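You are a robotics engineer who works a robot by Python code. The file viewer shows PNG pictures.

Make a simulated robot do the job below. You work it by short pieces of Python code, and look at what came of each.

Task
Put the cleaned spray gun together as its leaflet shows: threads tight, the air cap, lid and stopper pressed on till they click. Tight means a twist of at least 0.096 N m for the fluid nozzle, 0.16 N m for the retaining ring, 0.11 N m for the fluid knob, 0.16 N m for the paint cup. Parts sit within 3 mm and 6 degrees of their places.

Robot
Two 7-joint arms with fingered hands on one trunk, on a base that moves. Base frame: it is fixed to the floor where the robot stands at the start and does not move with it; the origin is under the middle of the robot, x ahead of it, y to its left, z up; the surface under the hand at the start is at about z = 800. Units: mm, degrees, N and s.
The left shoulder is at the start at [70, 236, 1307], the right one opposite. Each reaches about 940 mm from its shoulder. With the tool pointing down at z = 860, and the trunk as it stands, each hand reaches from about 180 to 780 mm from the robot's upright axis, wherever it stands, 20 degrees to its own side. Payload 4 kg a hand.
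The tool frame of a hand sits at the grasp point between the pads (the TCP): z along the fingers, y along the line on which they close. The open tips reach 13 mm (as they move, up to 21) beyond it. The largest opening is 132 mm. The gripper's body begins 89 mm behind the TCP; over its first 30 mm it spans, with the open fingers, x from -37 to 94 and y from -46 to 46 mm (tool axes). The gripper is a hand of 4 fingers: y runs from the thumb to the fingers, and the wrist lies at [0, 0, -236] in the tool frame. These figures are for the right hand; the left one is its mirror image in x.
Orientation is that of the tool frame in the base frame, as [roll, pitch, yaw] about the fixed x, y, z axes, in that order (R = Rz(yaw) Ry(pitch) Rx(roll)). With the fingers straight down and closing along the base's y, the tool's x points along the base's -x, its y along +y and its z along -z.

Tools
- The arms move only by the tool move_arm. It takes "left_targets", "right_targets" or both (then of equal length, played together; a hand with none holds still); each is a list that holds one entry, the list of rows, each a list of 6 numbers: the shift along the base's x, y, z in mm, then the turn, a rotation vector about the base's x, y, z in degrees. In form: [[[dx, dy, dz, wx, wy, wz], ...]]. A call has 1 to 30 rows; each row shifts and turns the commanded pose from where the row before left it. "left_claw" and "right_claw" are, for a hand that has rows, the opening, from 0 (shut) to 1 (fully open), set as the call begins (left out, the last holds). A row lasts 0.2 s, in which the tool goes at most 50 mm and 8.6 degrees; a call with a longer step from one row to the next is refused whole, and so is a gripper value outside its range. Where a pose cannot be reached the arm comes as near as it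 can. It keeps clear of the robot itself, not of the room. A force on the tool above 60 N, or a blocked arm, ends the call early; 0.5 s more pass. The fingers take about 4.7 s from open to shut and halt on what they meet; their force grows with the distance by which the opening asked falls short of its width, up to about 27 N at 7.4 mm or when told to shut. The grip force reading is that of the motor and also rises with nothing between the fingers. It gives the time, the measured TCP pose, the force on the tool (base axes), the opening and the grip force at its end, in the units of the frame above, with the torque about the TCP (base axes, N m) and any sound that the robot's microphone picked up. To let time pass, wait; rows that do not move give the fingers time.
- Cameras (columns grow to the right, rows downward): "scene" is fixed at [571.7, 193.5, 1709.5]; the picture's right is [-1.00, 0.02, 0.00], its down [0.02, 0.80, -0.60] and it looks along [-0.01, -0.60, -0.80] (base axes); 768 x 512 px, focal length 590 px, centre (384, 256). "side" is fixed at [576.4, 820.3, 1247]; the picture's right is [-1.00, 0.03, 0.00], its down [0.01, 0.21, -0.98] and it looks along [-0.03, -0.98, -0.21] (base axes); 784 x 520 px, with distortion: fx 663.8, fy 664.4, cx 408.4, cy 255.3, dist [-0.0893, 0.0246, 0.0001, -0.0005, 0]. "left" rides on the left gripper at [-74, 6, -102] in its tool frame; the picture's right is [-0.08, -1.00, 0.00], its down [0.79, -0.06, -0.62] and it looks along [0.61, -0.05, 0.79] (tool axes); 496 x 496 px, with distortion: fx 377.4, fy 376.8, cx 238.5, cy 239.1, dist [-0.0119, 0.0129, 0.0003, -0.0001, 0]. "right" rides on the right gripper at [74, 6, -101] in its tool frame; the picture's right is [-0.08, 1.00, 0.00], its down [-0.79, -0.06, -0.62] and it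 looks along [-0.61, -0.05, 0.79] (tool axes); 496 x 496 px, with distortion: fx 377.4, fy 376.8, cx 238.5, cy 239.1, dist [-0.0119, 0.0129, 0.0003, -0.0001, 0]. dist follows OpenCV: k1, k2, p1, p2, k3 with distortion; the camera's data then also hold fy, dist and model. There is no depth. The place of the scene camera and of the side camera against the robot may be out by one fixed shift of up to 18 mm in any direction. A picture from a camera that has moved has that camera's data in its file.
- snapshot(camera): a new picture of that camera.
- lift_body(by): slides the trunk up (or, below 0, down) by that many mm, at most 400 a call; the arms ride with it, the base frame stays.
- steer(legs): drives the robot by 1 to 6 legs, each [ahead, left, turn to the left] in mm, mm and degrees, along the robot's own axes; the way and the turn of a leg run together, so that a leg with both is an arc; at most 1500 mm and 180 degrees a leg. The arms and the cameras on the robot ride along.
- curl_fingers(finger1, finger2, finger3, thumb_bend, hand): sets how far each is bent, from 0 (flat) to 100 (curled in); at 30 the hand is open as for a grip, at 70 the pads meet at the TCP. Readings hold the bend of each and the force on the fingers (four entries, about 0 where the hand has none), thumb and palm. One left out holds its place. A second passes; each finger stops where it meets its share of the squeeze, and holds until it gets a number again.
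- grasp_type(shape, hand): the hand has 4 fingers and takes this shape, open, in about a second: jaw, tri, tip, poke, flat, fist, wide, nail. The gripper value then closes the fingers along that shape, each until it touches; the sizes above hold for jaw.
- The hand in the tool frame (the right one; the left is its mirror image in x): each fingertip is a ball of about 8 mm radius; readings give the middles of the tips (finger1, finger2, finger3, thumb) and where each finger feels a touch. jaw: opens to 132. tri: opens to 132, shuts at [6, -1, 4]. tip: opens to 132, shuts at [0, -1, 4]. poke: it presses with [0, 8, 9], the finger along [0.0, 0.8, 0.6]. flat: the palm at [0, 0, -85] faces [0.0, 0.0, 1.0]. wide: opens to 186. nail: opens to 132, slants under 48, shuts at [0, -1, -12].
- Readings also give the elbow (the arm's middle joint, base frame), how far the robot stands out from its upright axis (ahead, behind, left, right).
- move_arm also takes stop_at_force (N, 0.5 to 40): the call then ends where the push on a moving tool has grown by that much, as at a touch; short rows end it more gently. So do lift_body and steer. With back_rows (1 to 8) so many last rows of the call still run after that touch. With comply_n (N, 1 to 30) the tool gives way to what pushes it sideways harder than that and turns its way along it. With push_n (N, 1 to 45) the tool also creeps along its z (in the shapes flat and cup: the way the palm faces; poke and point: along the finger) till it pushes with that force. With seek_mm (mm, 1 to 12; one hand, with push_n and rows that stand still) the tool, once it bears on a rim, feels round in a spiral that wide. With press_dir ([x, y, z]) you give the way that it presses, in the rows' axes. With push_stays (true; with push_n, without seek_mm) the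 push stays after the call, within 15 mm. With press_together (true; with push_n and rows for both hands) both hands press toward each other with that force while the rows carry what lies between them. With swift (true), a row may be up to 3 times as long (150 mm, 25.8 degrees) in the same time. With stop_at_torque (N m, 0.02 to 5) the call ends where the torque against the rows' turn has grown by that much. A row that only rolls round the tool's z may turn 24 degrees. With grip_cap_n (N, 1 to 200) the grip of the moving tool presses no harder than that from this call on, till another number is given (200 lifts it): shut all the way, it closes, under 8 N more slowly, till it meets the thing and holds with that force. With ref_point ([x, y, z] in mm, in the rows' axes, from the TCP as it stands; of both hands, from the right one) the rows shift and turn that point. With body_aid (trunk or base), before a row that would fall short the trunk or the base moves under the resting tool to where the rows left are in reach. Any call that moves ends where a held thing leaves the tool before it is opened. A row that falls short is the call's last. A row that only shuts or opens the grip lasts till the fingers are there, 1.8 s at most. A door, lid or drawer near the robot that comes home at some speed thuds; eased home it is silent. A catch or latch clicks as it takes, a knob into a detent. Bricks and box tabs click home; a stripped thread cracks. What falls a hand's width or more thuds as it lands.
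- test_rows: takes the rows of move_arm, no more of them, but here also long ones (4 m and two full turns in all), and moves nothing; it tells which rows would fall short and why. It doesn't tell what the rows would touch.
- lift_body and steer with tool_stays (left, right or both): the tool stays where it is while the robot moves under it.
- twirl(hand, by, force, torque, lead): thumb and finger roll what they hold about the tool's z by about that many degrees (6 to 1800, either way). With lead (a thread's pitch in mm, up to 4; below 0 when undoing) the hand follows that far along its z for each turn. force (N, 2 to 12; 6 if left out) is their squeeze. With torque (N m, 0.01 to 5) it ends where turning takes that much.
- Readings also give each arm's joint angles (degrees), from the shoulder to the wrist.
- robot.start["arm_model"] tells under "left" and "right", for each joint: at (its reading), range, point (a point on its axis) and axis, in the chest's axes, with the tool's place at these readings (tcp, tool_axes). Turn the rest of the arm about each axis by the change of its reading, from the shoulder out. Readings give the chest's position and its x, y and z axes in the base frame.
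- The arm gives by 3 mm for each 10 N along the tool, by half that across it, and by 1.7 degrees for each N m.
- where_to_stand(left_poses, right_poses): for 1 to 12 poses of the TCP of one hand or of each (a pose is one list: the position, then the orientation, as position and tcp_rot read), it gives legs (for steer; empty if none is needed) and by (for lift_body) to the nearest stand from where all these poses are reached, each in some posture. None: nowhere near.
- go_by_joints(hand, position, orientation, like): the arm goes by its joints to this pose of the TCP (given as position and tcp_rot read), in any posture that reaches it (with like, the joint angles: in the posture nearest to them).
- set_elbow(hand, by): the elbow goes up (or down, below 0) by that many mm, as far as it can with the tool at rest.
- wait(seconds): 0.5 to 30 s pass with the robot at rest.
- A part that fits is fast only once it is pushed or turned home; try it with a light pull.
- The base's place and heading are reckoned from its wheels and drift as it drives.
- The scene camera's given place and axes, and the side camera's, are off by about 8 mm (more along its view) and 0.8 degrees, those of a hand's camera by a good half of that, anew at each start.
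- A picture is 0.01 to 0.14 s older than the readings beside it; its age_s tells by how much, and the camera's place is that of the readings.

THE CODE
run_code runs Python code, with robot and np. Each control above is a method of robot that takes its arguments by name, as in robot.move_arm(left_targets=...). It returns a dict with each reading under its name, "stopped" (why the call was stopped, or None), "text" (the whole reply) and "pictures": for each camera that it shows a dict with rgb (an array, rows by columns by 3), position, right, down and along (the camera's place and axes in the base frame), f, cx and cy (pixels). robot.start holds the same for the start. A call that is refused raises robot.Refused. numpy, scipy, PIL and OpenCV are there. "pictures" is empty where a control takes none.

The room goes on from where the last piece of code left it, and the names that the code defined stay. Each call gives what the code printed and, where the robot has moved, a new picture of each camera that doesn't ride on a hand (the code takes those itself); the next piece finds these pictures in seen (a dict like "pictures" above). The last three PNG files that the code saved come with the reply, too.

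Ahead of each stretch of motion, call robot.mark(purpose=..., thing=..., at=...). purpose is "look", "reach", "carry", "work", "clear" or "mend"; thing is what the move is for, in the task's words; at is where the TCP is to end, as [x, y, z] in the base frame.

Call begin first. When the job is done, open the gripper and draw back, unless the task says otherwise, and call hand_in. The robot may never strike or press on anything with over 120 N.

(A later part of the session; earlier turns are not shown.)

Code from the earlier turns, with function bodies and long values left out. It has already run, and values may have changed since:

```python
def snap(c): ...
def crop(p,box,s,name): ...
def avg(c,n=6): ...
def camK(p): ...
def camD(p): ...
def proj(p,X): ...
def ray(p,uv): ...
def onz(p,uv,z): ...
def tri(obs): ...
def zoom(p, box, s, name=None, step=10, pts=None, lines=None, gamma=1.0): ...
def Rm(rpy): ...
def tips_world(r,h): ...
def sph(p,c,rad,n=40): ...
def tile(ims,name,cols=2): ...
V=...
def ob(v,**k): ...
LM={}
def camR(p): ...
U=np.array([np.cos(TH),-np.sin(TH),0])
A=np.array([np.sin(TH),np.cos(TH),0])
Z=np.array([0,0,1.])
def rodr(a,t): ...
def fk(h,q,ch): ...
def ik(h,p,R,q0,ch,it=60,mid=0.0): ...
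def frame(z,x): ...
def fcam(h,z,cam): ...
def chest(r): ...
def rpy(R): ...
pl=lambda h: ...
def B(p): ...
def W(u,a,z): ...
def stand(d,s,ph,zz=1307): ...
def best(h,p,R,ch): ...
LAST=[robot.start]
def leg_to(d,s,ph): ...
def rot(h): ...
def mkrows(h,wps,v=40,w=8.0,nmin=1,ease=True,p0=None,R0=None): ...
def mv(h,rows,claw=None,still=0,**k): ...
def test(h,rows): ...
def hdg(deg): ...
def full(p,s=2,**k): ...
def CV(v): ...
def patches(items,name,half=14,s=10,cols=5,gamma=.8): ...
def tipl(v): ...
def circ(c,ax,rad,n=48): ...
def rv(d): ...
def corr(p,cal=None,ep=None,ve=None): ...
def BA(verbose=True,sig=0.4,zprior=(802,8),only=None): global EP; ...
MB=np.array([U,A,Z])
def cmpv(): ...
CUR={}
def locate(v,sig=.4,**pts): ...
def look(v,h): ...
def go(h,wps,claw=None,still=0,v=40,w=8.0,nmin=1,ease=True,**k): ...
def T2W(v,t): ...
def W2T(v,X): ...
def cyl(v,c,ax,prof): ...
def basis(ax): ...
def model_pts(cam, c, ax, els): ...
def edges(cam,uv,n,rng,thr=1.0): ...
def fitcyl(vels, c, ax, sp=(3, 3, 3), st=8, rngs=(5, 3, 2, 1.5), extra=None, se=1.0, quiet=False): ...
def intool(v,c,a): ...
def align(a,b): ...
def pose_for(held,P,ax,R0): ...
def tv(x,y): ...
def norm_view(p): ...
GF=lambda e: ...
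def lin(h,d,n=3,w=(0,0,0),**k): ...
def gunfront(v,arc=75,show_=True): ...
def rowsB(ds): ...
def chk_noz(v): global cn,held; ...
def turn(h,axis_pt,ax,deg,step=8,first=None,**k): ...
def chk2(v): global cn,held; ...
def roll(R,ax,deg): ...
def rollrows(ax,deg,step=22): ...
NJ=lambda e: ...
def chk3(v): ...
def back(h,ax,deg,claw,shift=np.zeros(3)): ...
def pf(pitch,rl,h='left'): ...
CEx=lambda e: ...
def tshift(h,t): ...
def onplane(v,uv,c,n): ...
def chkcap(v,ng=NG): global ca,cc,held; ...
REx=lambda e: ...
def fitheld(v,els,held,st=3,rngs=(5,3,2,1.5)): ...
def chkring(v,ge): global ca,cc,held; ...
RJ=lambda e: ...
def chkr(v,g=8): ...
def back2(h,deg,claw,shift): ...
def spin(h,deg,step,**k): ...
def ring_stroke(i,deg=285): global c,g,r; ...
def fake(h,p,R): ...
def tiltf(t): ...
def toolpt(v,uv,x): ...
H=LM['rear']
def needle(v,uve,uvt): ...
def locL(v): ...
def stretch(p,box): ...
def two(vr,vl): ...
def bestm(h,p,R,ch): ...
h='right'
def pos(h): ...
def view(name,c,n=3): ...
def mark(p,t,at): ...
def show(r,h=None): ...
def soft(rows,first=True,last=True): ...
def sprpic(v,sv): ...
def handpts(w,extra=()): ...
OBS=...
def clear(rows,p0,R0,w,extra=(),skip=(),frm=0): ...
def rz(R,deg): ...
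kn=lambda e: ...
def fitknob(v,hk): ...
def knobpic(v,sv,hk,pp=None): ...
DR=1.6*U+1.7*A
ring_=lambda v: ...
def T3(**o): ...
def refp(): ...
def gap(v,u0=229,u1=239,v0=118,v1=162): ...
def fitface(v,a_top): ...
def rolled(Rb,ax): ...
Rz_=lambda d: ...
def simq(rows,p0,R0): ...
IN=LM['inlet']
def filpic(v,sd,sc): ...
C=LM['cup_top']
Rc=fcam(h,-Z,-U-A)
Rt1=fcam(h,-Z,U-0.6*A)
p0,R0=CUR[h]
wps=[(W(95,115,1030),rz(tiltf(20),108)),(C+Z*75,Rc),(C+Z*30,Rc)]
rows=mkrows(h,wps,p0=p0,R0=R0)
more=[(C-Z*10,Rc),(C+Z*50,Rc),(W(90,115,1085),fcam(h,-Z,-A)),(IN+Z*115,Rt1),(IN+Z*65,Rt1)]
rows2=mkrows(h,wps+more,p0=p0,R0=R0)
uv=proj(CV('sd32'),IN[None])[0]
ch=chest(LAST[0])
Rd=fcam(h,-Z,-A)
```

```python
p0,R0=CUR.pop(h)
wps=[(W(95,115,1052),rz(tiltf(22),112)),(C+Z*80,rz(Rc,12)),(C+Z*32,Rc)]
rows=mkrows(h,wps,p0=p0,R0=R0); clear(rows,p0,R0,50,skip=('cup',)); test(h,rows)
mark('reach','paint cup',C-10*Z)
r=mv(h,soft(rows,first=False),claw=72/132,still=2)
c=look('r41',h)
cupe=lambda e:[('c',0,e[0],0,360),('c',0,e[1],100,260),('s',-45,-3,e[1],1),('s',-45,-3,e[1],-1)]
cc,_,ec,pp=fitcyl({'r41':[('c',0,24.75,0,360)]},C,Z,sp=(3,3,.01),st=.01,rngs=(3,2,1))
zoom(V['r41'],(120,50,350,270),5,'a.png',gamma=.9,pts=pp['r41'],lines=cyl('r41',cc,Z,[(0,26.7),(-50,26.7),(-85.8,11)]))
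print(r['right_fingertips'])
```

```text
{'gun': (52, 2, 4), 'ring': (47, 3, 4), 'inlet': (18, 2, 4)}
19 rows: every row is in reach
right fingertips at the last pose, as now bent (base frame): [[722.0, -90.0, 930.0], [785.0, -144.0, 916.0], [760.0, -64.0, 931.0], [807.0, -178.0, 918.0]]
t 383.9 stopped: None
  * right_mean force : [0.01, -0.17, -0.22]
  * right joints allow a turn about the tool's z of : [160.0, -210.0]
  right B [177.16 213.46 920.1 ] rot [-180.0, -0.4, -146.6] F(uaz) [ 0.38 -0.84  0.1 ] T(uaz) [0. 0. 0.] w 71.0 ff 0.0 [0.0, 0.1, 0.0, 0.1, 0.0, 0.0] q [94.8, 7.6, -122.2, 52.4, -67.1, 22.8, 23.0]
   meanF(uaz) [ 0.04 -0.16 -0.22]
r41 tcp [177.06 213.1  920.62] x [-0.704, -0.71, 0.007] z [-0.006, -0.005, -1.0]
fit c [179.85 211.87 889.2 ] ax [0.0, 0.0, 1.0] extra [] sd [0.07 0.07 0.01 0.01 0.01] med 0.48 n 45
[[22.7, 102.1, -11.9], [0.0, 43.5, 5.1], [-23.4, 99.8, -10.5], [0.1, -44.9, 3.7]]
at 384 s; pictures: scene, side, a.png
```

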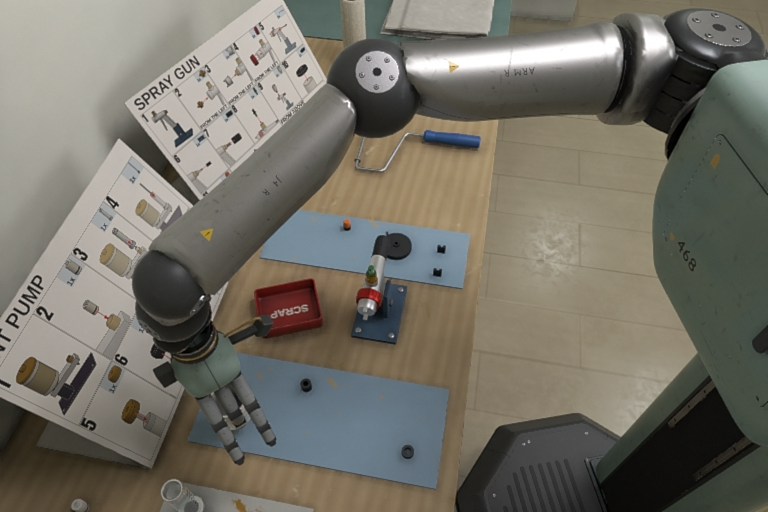

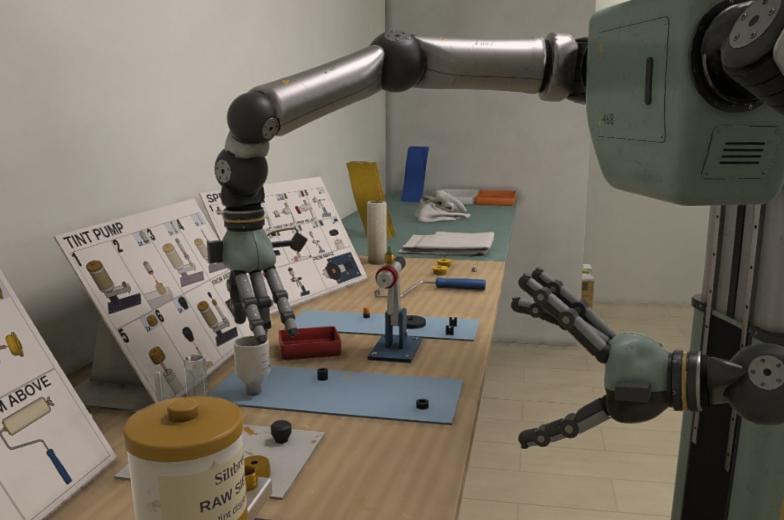

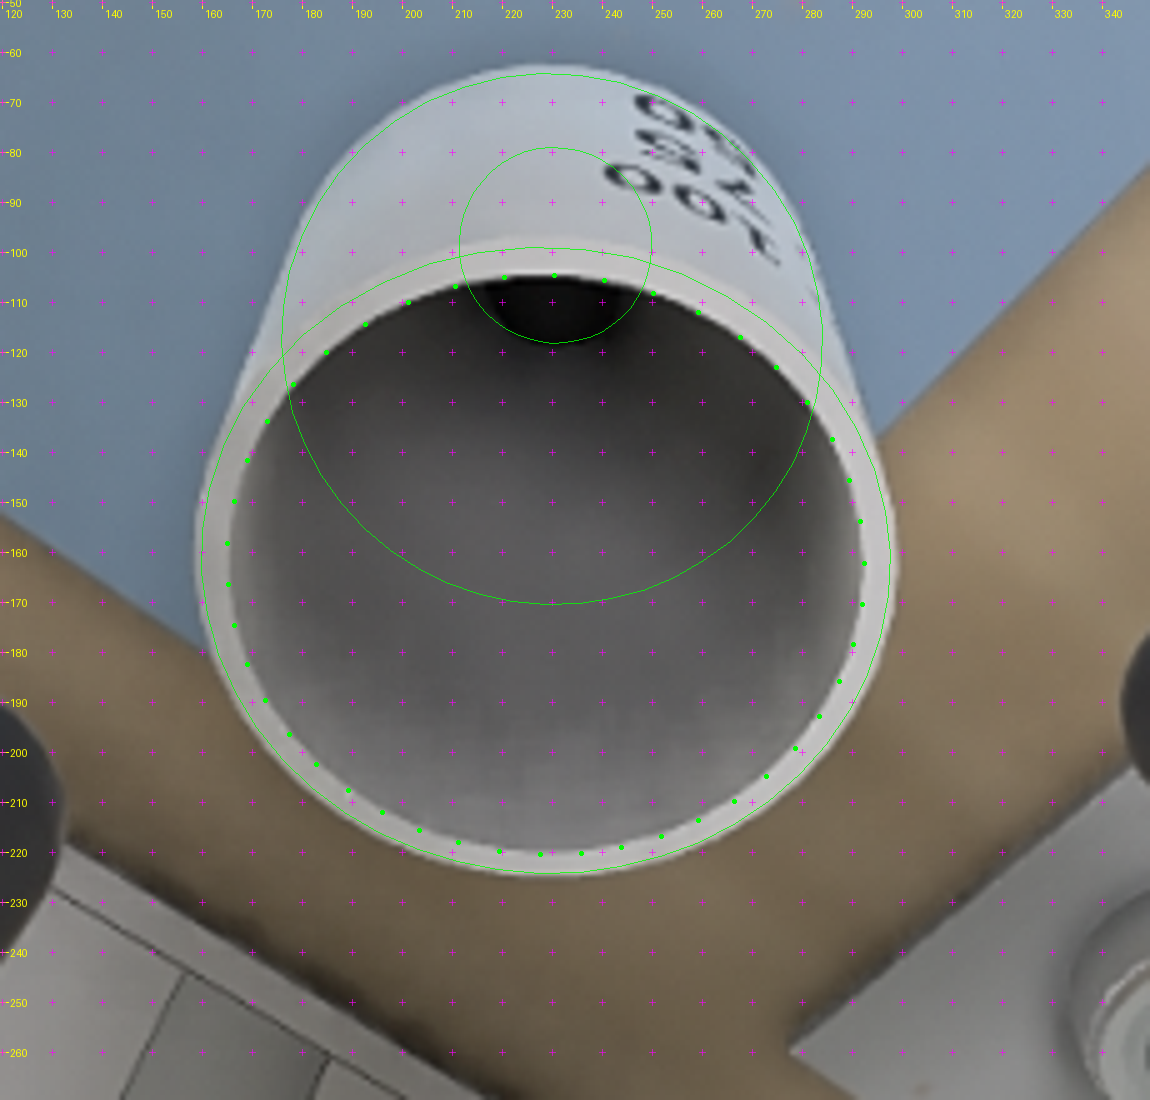

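```python
cupf=lambda e:[('c',0,e[0],0,360),('c',0,e[1],95,265),('s',-45,-4,e[1],1),('s',-45,-4,e[1],-1),('c',e[2],e[1],-65,65)]
cc,_,ec,pp=fitcyl({'r41':cupf},cc,Z,sp=(3,3,.01),st=.01,extra=[24.5,27.2,-50.5],rngs=(2,1.5,1))
r=go(h,[(cc-16*Z-Rc@np.array([0,-0.7,0])+np.array([-0.4,0.2,0])@MB,Rc)],v=17,still=2)
c=look('r42',h)
cupe=cupf(ec)
cc2,ac2,_,pp=fitcyl({'r42':cupe},cc,Z,sp=(3,3,3),st=3,rngs=(4,2,1.5,1)); intool('r42',cc2,ac2)
cc2,ac2,_,pp=fitcyl({'r42':cupe},cc2,Z,sp=(3,3,3),st=.01,rngs=(2,1.5,1)); intool('r42',cc2,ac2)
zoom(V['r42'],(110,90,360,320),4.5,'a.png',gamma=.9,pts=pp['r42'])
```

```text
fit c [179.78 211.78 889.2 ] ax [-0.0, 0.0, 1.0] extra [ 24.57  27.21 -50.28] sd [0.03 0.02 0.01 0.01 0.01 0.03 0.02 0.36] med 0.01 n 132
t 385.3 stopped: None
  * right_mean force : [0.18, 0.26, -0.33]
  * right joints allow a turn about the tool's z of : [170.0, -210.0]
  right B [179.28 210.64 873.  ] rot [179.8, 0.1, -146.5] F(uaz) [-0.31  0.04 -0.1 ] T(uaz) [ 0.01 -0.03  0.01] w 71.0 ff 0.1 [0.0, 0.0, 0.0, 0.1, 0.1, 0.1] q [89.8, 6.4, -123.2, 48.4, -63.4, 21.2, 22.1]
   meanF(uaz) [ 0.12  0.29 -0.33]
r42 tcp [179.35 210.81 873.47] x [-0.704, -0.71, -0.002] z [-0.001, 0.003, -1.0]
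fit c [180.34 210.56 889.06] ax [-0.001, 0.001, 1.0] extra [] sd [0.03 0.03 0.05 0.06 0.06] med 0.01 n 132
  in tool [ -0.56  -0.84 -15.59] tilt x,y deg [-0.12  0.23]
fit c [180.35 210.55 889.06] ax [-0.0, 0.0, 1.0] extra [] sd [0.03 0.02 0.05 0.01 0.01] med 0.01 n 132
  in tool [ -0.55  -0.85 -15.59] tilt x,y deg [-0.11  0.17]
at 385 s; pictures: scene, side, a.png
```

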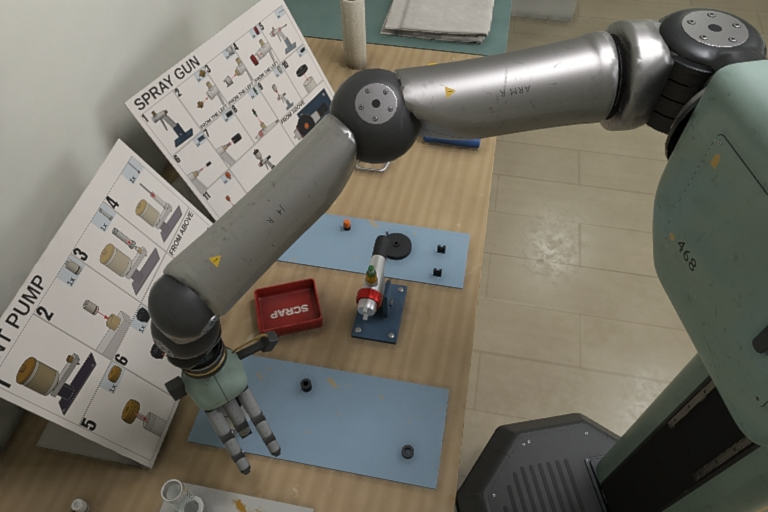

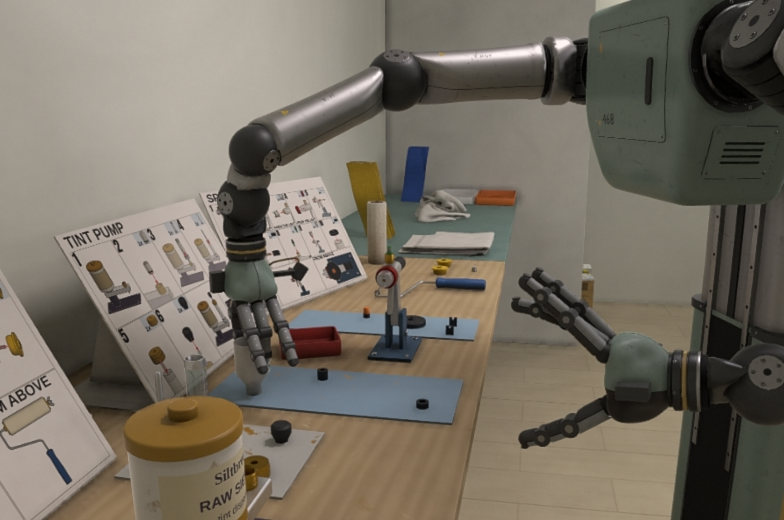

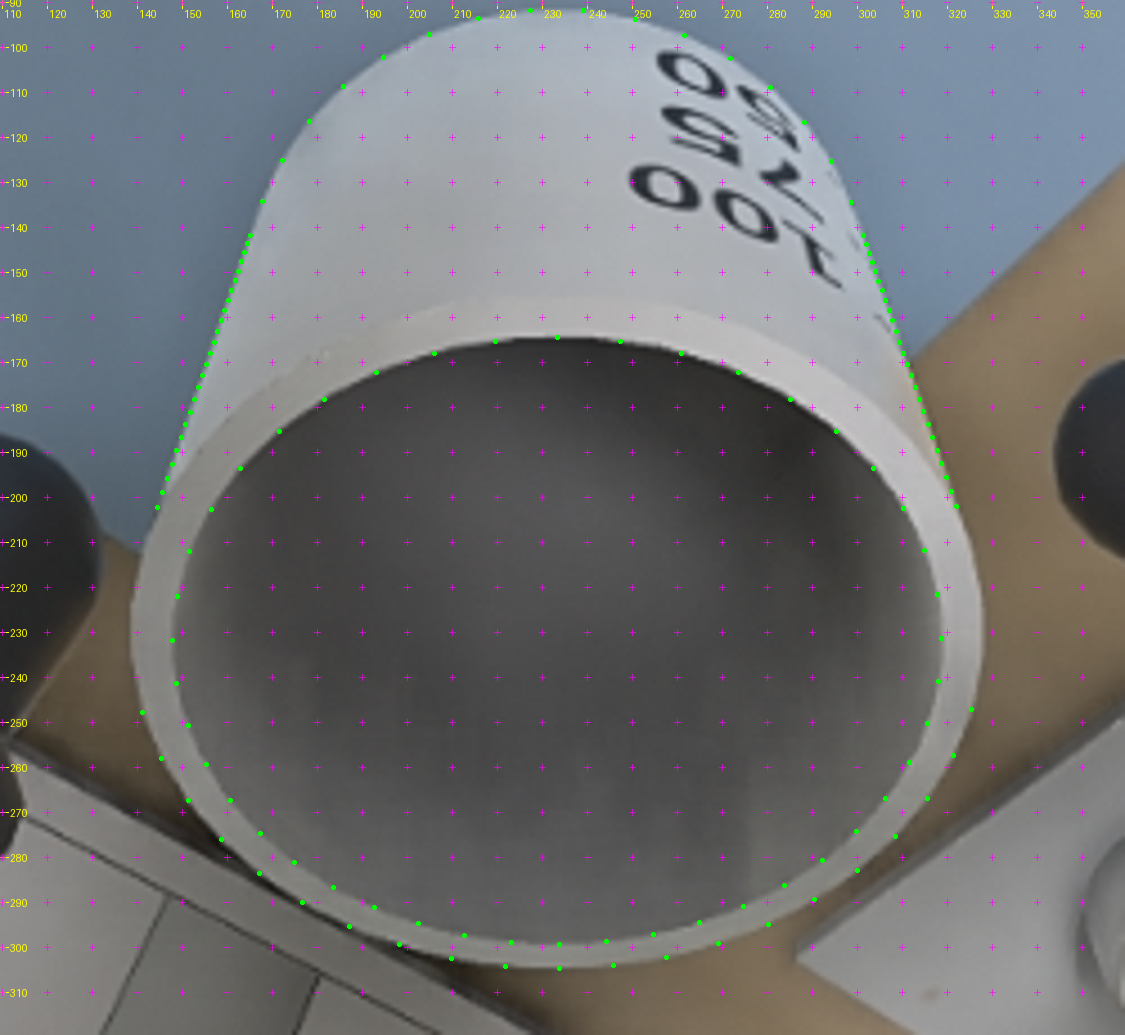

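```python
CUR.pop(h,None)
r=mv(h,[list(rot(h)@np.array([-0.3,0,0]))+[0,0,0]],claw=0,still=3,grip_cap_n=13)
if min(r['right_finger forces'][1],r['right_finger forces'][4])<7: r=mv(h,[[0]*6],claw=0,still=2)
print(r['right_fingertips'])
c=look('r43',h)
cupe2=[cupe[0],cupe[1],('s',-48,-36,ec[1],1),('s',-48,-36,ec[1],-1),cupe[4]]
def fitcup(v,hc):
    Rt=CV(v)['Rt']; a_,b_,_,pp=fitcyl({v:cupe2},T2W(v,hc[0]),Rt@hc[1],sp=(3,3,3),st=3,rngs=(5,3,2,1))
    o=intool(v,a_,b_); print('  neck rel inlet',MB@(a_-85.7*b_-IN),'axis',(MB@b_).round(4).tolist()); return o,a_,b_,pp[v]
hc,a_,b_,pp=fitcup('r43',(np.array([-.5,-.8,-15.6]),np.array([0,0,-1.])))
zoom(V['r43'],(110,80,360,320),4,'a.png',gamma=.9,pts=pp)
```

```text
t 387.8 stopped: None
  * right_mean force : [0.0, 0.05, 0.08]
  * right_touch : [None, [-0.3, 25.9, 4.1], None, [0.3, -26.9, 2.8]]
  * right joints allow a turn about the tool's z of : [170.0, -210.0]
  right B [180.3  212.59 872.4 ] rot [179.7, 0.1, -146.8] F(uaz) [ 0.18 -0.37 -0.6 ] T(uaz) [-0.03  0.03  0.03] w 47.3 ff 12.9 [0.0, 11.9, 0.0, 0.1, 11.9, 0.0] q [89.7, 6.2, -123.3, 48.0, -63.4, 21.4, 21.9]
   meanF(uaz) [-0.01  0.05  0.08]
[[22.7, 80.2, 3.5], [0.2, 29.5, 5.3], [-23.1, 80.2, 3.0], [-0.3, -33.5, 3.0]]
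r43 tcp [180.03 212.17 872.94] x [-0.705, -0.709, -0.002] z [-0.002, 0.005, -1.0]
fit c [179.98 211.58 889.3 ] ax [-0.009, -0.0, 1.0] extra [] sd [0.04 0.03 0.05 0.06 0.05] med 0.01 n 102
  in tool [  0.42  -0.31 -16.36] tilt x,y deg [0.27 0.61]
  neck rel inlet [ 181.48  188.42 -192.28] axis [-0.0092, -0.0004, 1.0]
at 388 s; pictures: scene, side, a.png
```

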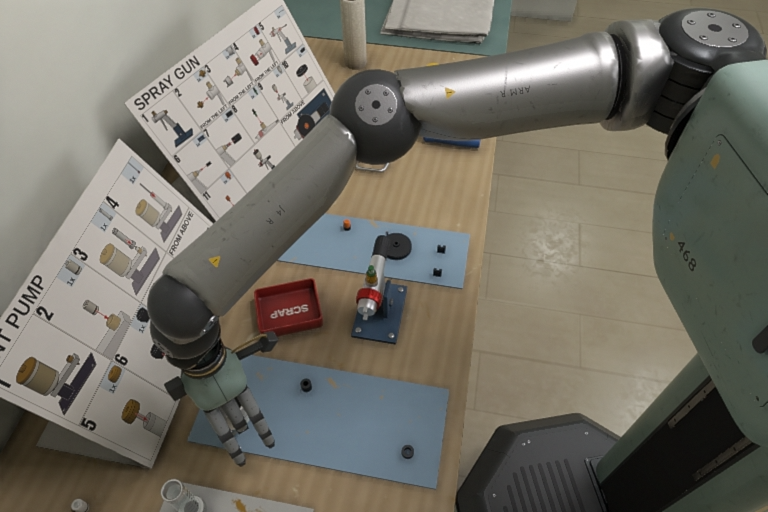

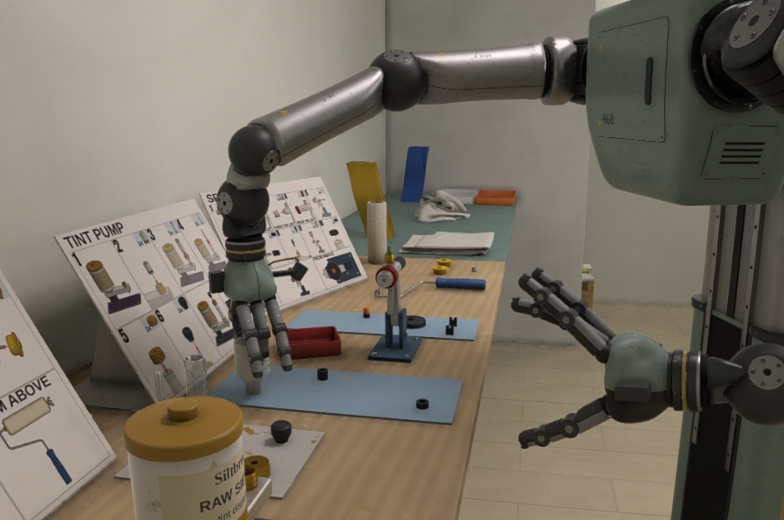

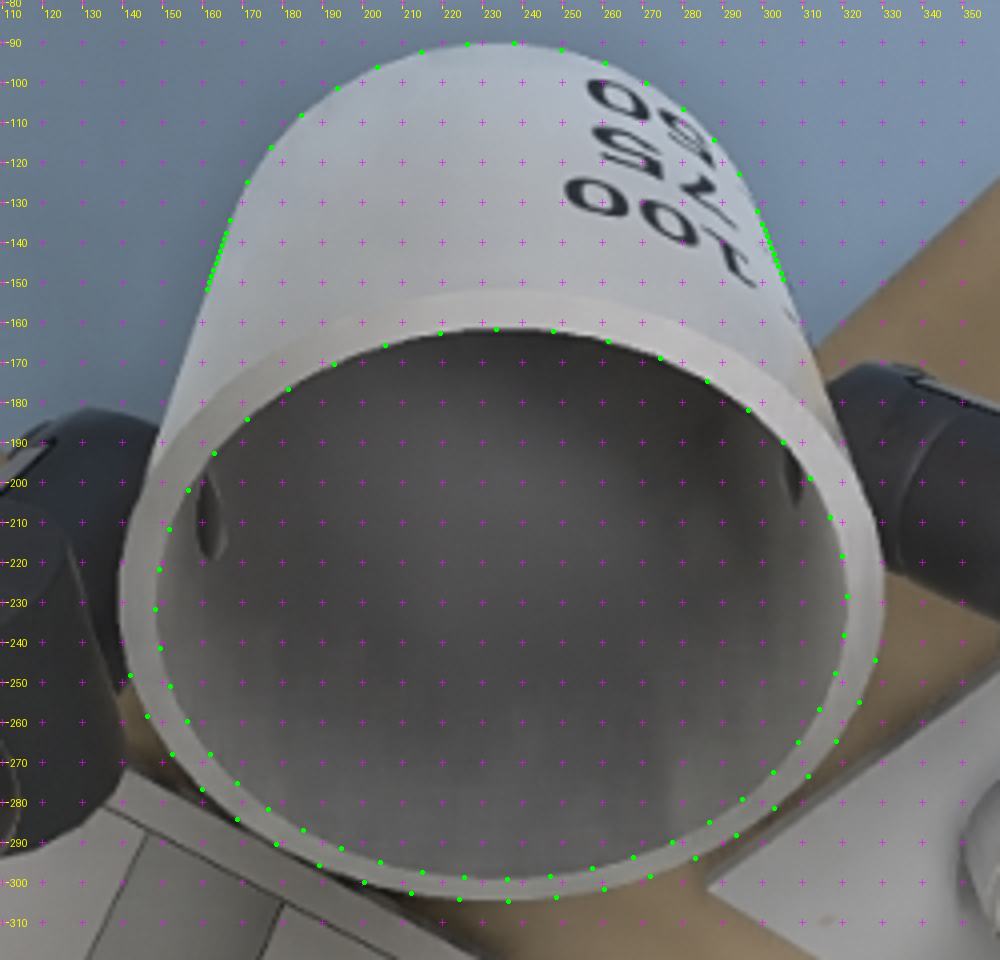

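```python
Rt1=fcam(h,-Z,U-0.1*A)
p1_,R1=pose_for(hc,IN+Z*(85.7+20.5),Z,Rt1)
p0,R0=CUR.pop(h)
wps=[(p0+Z*40,rz(R0,-4)),(W(140,165,1030),rz(R0,-55)),(W(55,80,1105),rz(R0,-105)),(p1_+np.array([5,5,16])@MB,R1),(p1_,R1)]
rows=mkrows(h,wps,p0=p0,R0=R0); clear(rows,p0,R0,48,extra=[(0,0,60,13),(0,0,25,30)],skip=('cup',),frm=2); t=test(h,rows)
if t.startswith('every'):
    mark('carry','paint cup',p1_-28*Z)
    r=mv(h,soft(rows),still=2,grip_cap_n=10)
    c=look('r44',h); view('sd33','side',6); view('sc33','scene',6)
    def cuppic(v,sd,sc):
        global hc
        hc,a_,b_,pp=fitcup(v,hc)
        LL=lambda vv:cyl(vv,a_,b_,[(0,27.2),(-50.3,27.2),(-85.7,11)])+cyl(vv,IN,Z,[(0,7.3),(-14.2,9.8)])
        zoom(V[v],(90,0,390,320),3.3,'a.png',pts=pp,lines=cyl(v,H,A,[(12,11.4),(-27,11.2)])+cyl(v,IN,Z,[(0,7.3)]))
        ims=[]
        for vv in(sd,sc):
            uv=proj(CV(vv),IN[None])[0]
            for L_ in (None,LL(vv)): ims.append(zoom(V[vv],(uv[0]-24,uv[1]-65,uv[0]+24,uv[1]+15),9.5,gamma=.8,lines=L_))
        tile(ims,'b.png',cols=4)
    cuppic('r44','sd33','sc33')
```

```text
{'table': (54, 2, 20), 'gun': (39, 18, 20), 'ring': (37, 18, 20), 'inlet': (2, 18, 20), 'handle': (49, 18, 20), 'trig': (55, 18, 20)}
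19 rows: every row is in reach
right fingertips at the last pose, as now bent (base frame): [[579.0, -392.0, 1084.0], [572.0, -338.0, 1081.0], [535.0, -378.0, 1083.0], [592.0, -277.0, 1083.0]]
t 392.7 stopped: None
  * right_mean force : [0.1, -0.12, -0.67]
  * right_touch : [None, [-0.2, 25.9, 4.2], None, [0.0, -26.1, 3.3]]
  * right joints allow a turn about the tool's z of : [250.0, -90.0]
  right B [  -1.38   22.74 1086.  ] rot [179.4, -0.3, -17.8] F(uaz) [-0.93  0.52 -0.2 ] T(uaz) [-0.    0.01  0.04] w 47.1 ff 10.5 [0.1, 9.6, 0.1, 0.1, 9.8, 0.0] q [135.7, 45.9, -129.5, 126.1, -69.5, 21.6, -80.6]
   meanF(uaz) [ 0.12 -0.1  -0.67]
r44 tcp [  -1.1    22.78 1086.14] x [0.995, -0.103, 0.005] z [0.004, -0.01, -1.0]
fit c [  -0.75   22.83 1102.24] ax [-0.0, -0.004, 1.0] extra [] sd [0.04 0.03 0.05 0.06 0.06] med 0.03 n 101
  in tool [  0.43   0.06 -16.1 ] tilt x,y deg [0.31 0.78]
  neck rel inlet [-0.03 -0.01 20.67] axis [-0.0002, -0.0041, 1.0]
at 393 s; pictures: scene, side, a.png, b.png
```

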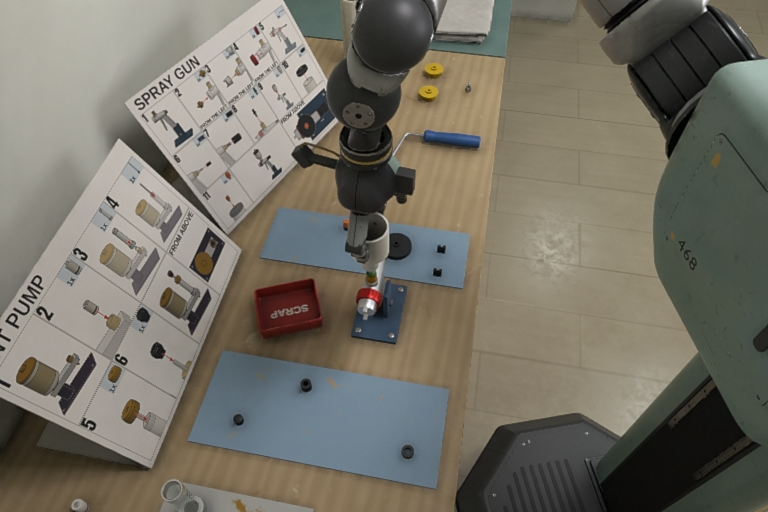

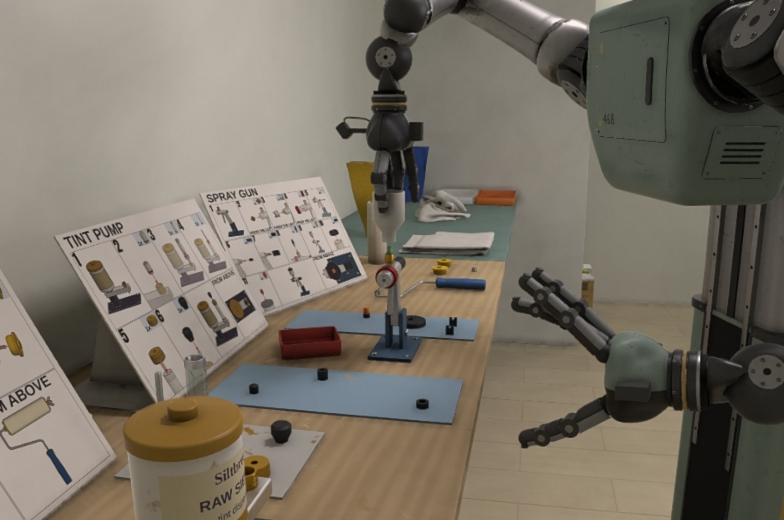

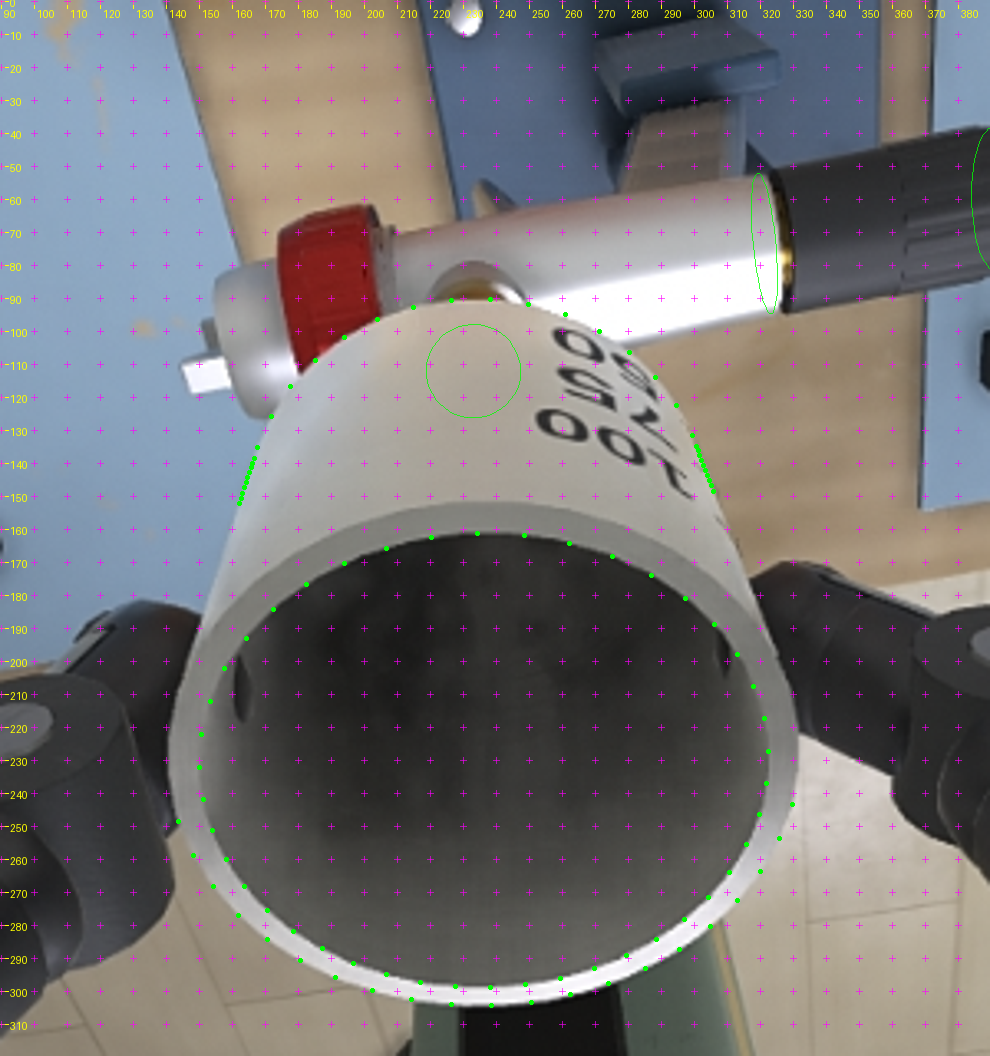

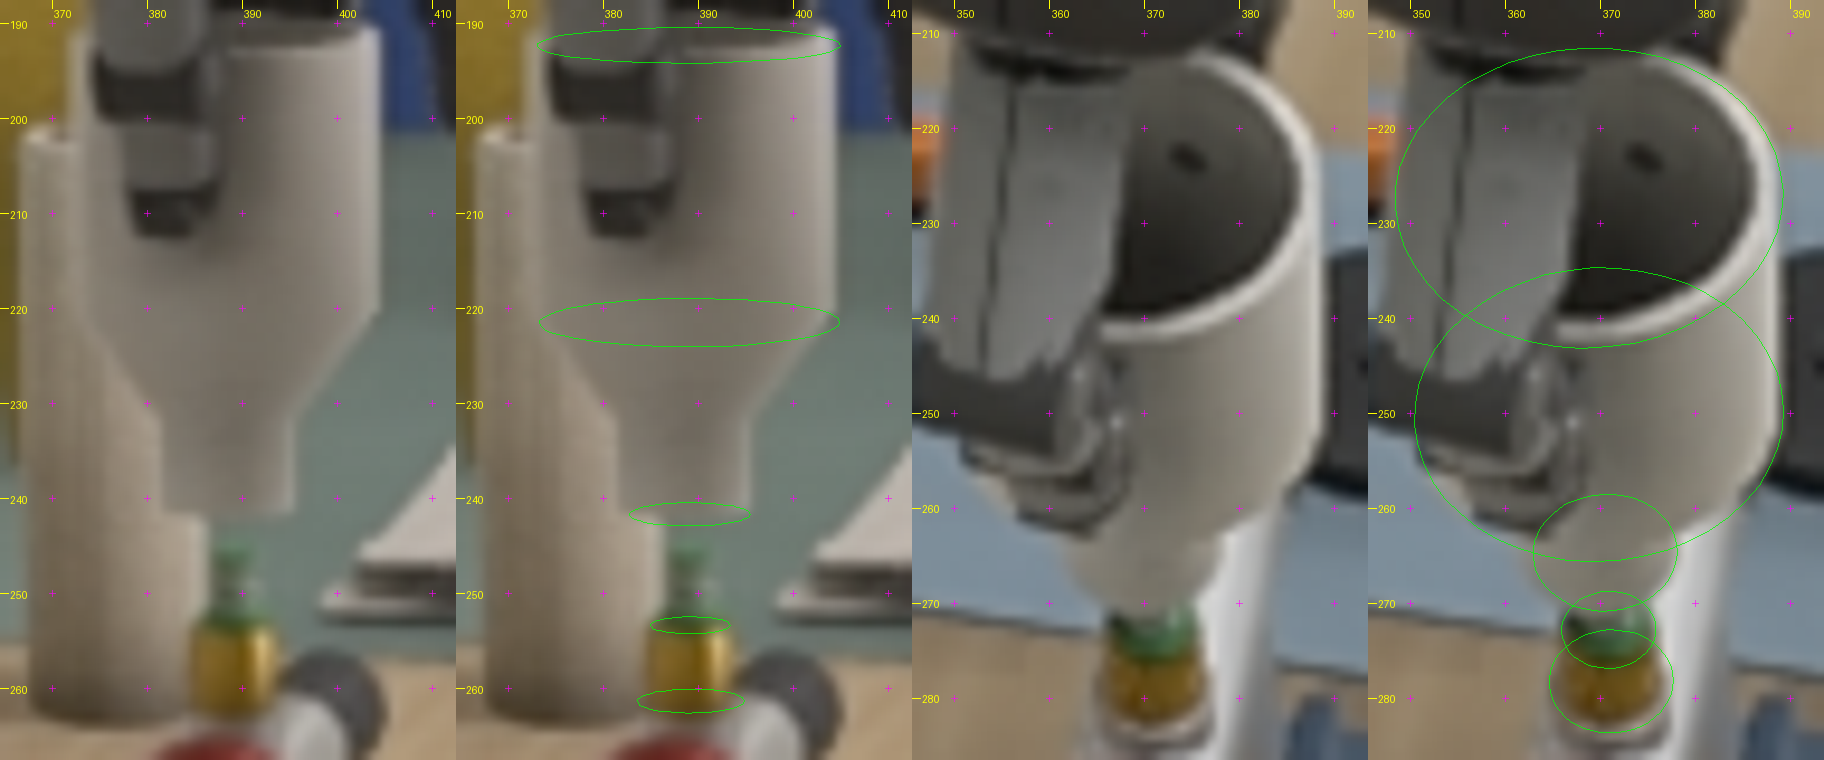

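```python
tile([zoom(V['r44'],(190,55,290,110),9,lines=L_,gamma=1) for L_ in (None,cyl('r44',IN,Z,[(-14.2,9.8),(-14.2,7.75),(-24.5,9.8)]))],'a.png')
zoom(V['r44'],(290,25,410,110),9,'b.png',gamma=.7)
```

```text
at 393 s; pictures: a.png, b.png
```

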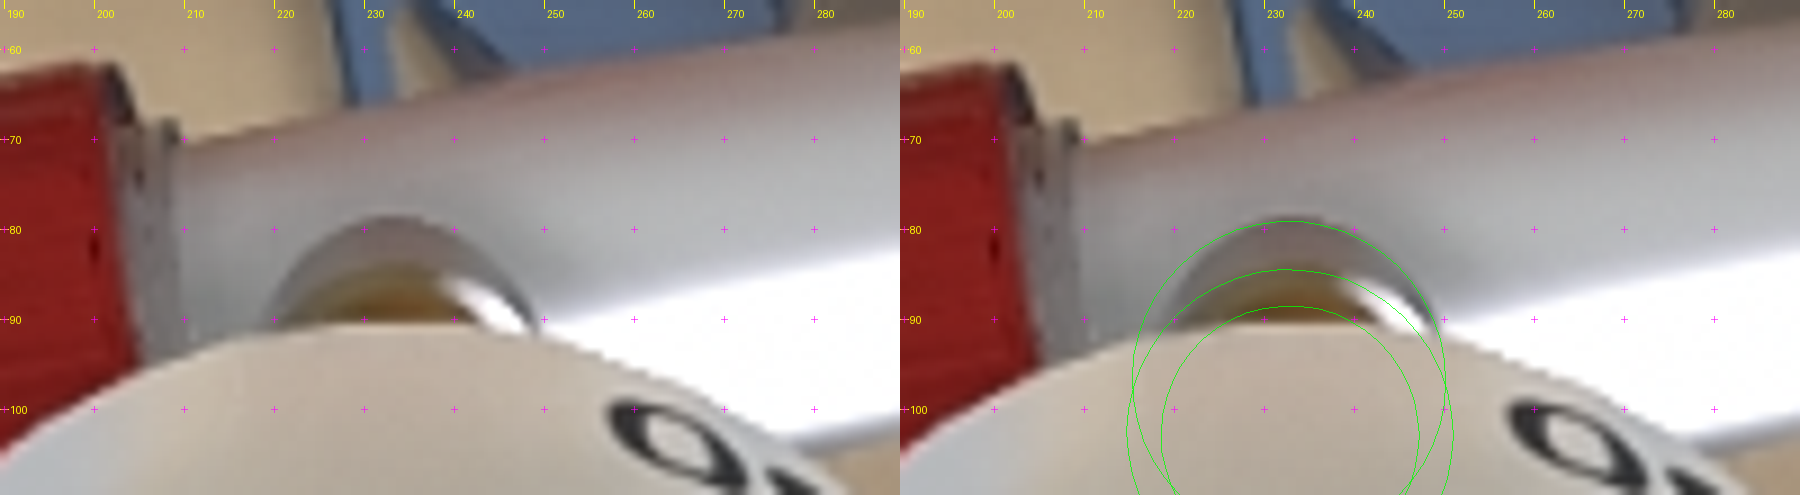

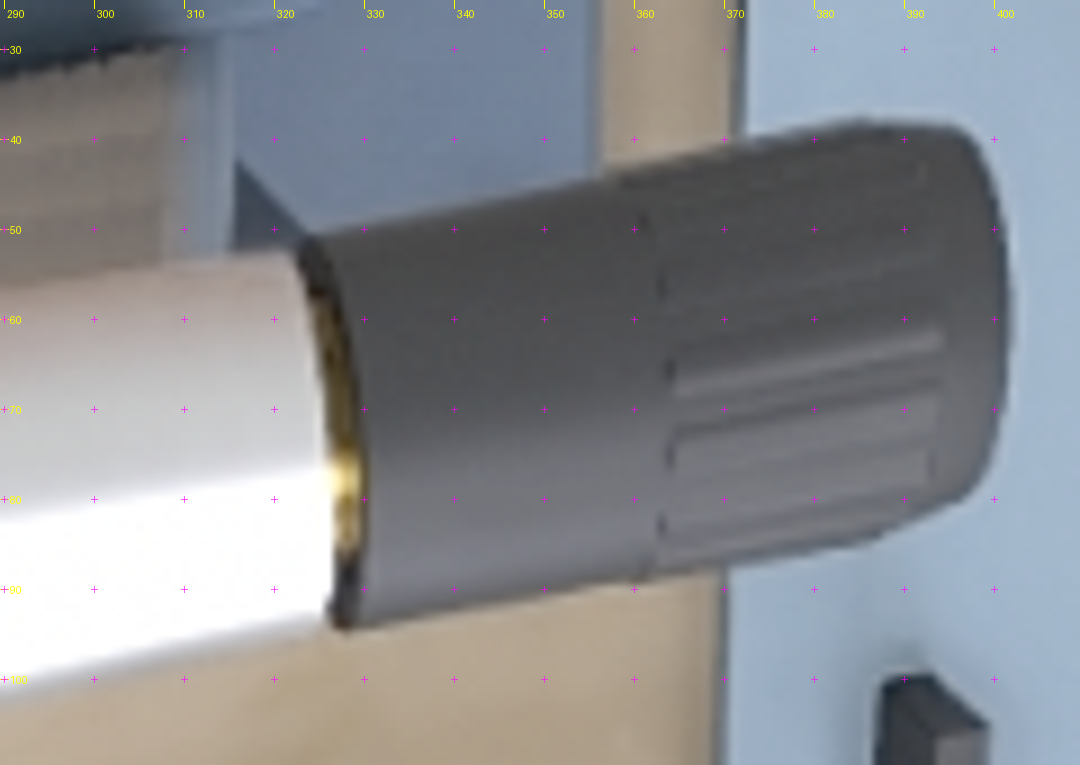

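```python
CUR.pop(h,None)
r=mv(h,rowsB([(-0.6,-0.35,-2.5),(0,0,-5),(0,0,-5),(0,0,-4),(0,0,-2.5)]+[(0,0,-1.4)]*12),stop_at_force=3)
c=look('r45',h); view('sd34','side',6); view('sc34','scene',6)
cuppic('r45','sd34','sc34')
```

```text
t 395.8 stopped: stopped in row 13 (right hand): the force on the tool changed by as much as was asked; the commanded pose now lies on the row's line, as far along as the tool got
  * right_touch : [None, [-0.3, 24.7, 5.1], None, [-0.1, -27.6, 4.3]]
  * right joints allow a turn about the tool's z of : [250.0, -90.0]
  * stopped in row 13 (right hand) : the force on the tool changed by as much as was asked; the commanded pose now lies on the row's line, as far along as the tool got
  right B [  -2.02   21.89 1059.1 ] rot [179.5, -0.2, -17.7] F(uaz) [ 1.91  1.12 -0.6 ] T(uaz) [0.04 0.04 0.01] w 47.2 ff 10.2 [0.1, 8.7, 0.0, 0.0, 10.5, 0.1] q [132.0, 46.2, -130.4, 126.8, -67.7, 17.3, -80.1]
r45 tcp [  -1.99   21.82 1059.3 ] x [0.995, -0.102, 0.004] z [0.003, -0.009, -1.0]
fit c [  -1.33   22.31 1075.23] ax [0.001, -0.003, 1.0] extra [] sd [0.04 0.03 0.05 0.06 0.07] med 0.06 n 99
  in tool [  0.67  -0.42 -15.94] tilt x,y deg [0.29 0.65]
  neck rel inlet [-0.68 -0.64 -6.35] axis [0.0006, -0.0029, 1.0]
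at 396 s; pictures: scene, side, a.png, b.png
```

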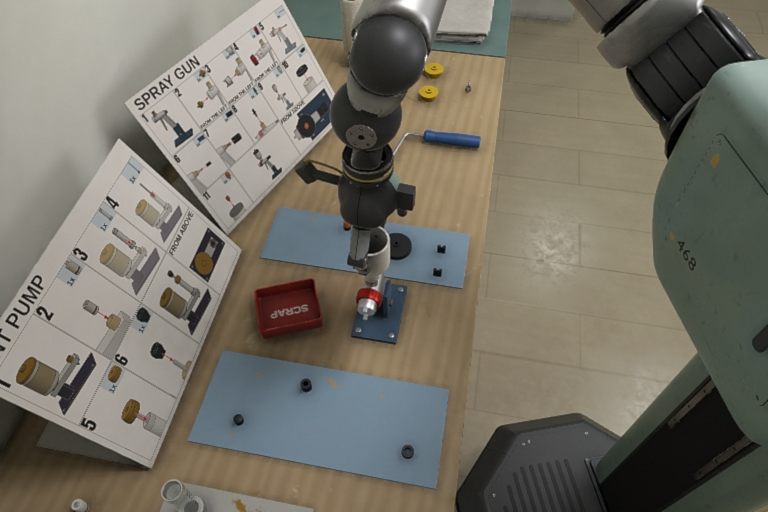

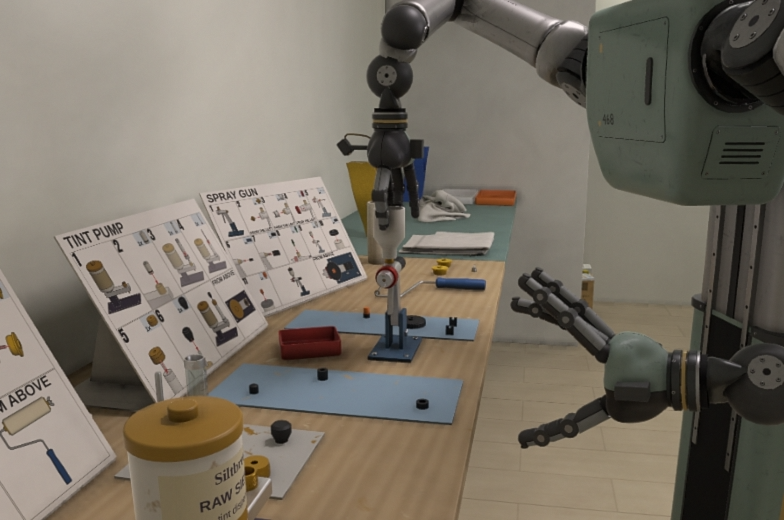

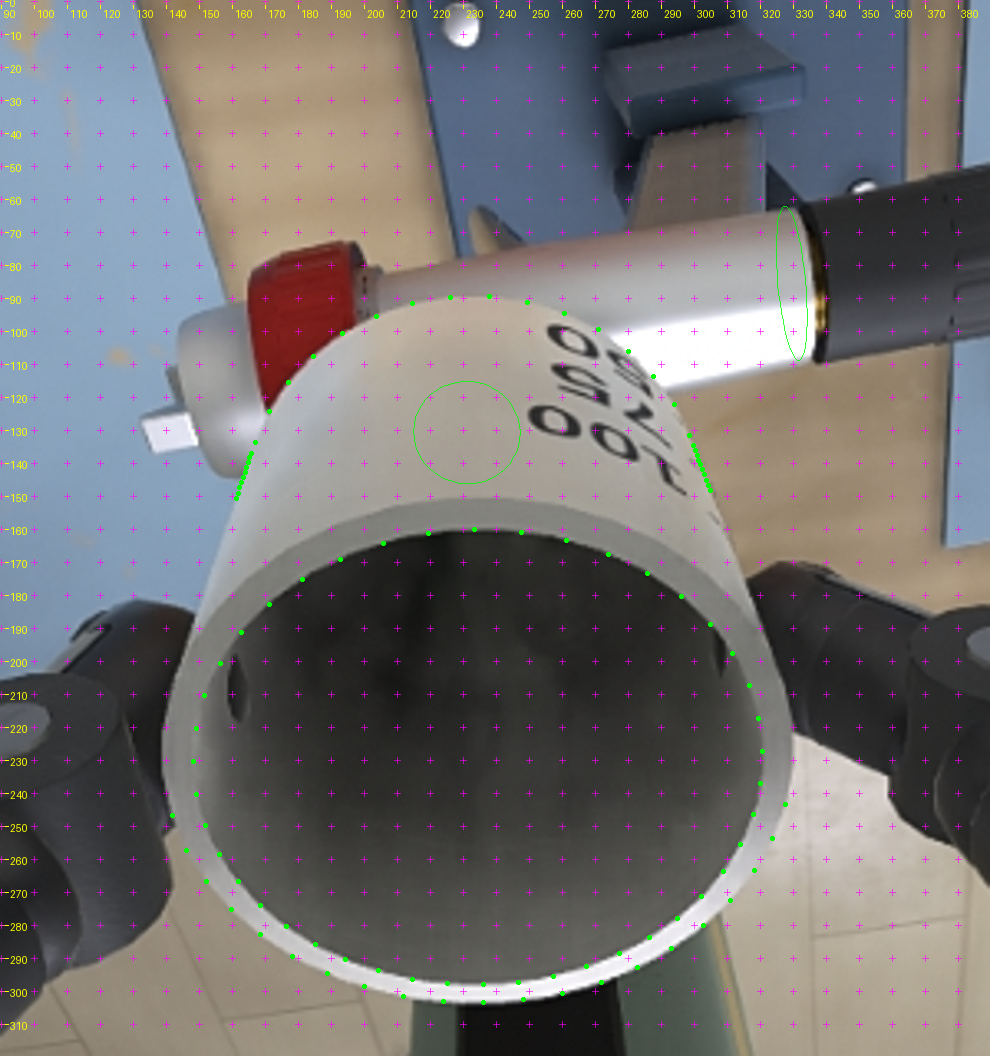

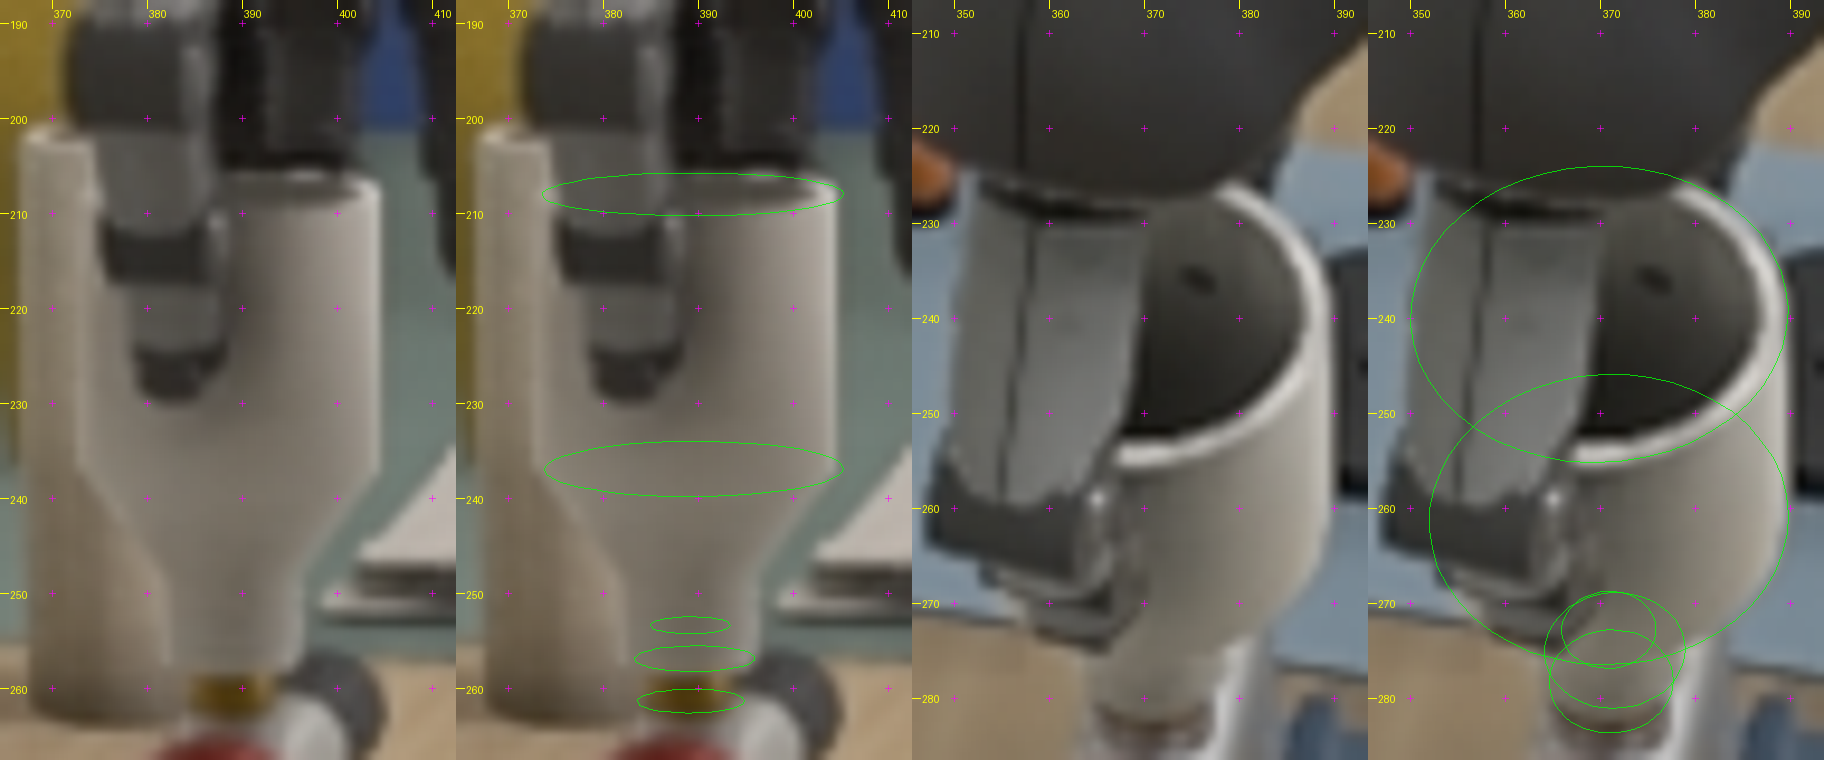

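```python
mark('work','paint cup',pos(h)-5*Z)
CUR.pop(h,None)
d=rot(h)@np.array([0.3,-0.2,0]); d[2]=0
rows=[[0,0,0,0,0,-8.45] for i in range(29)]
sh=rot(h)@np.array([0.25,-0.4,0]); rows[0][:3]=[sh[0],sh[1],0]
Rb=rot(h)
r=mv(h,rows,ref_point=[float(x) for x in d],push_n=3,press_dir=[0,0,-1],stop_at_torque=0.12)
print('rolled',rolled(Rb,-Z))
c=look('r46',h); view('sd35','side',6); view('sc35','scene',6)
cuppic('r46','sd35','sc35')
```

```text
t 402.0 stopped: None
  * right_touch : [None, [-0.4, 27.0, 4.8], None, [0.0, -24.9, 2.6]]
  * right joints allow a turn about the tool's z of : [10.0, -330.0]
  right B [   0.7    22.05 1056.9 ] rot [179.4, -0.1, 97.2] F(uaz) [2.67 1.89 1.2 ] T(uaz) [ 0.   -0.02  0.03] w 47.0 ff 10.0 [0.0, 11.0, 0.0, 0.1, 8.3, 0.0] q [115.1, 53.1, -108.3, 125.8, -82.6, 12.6, 162.4]
rolled 245.1003166205098
r46 tcp [  -0.24   21.94 1057.05] x [-0.326, 0.945, 0.002] z [0.01, 0.005, -1.0]
fit c [   0.73   22.66 1073.35] ax [0.001, 0.002, 1.0] extra [] sd [0.03 0.04 0.05 0.06 0.06] med 0.03 n 96
  in tool [  0.4    1.32 -16.29] tilt x,y deg [0.18 0.71]
  neck rel inlet [ 1.34 -0.69 -8.23] axis [0.001, 0.0018, 1.0]
at 402 s; pictures: scene, side, a.png, b.png
```

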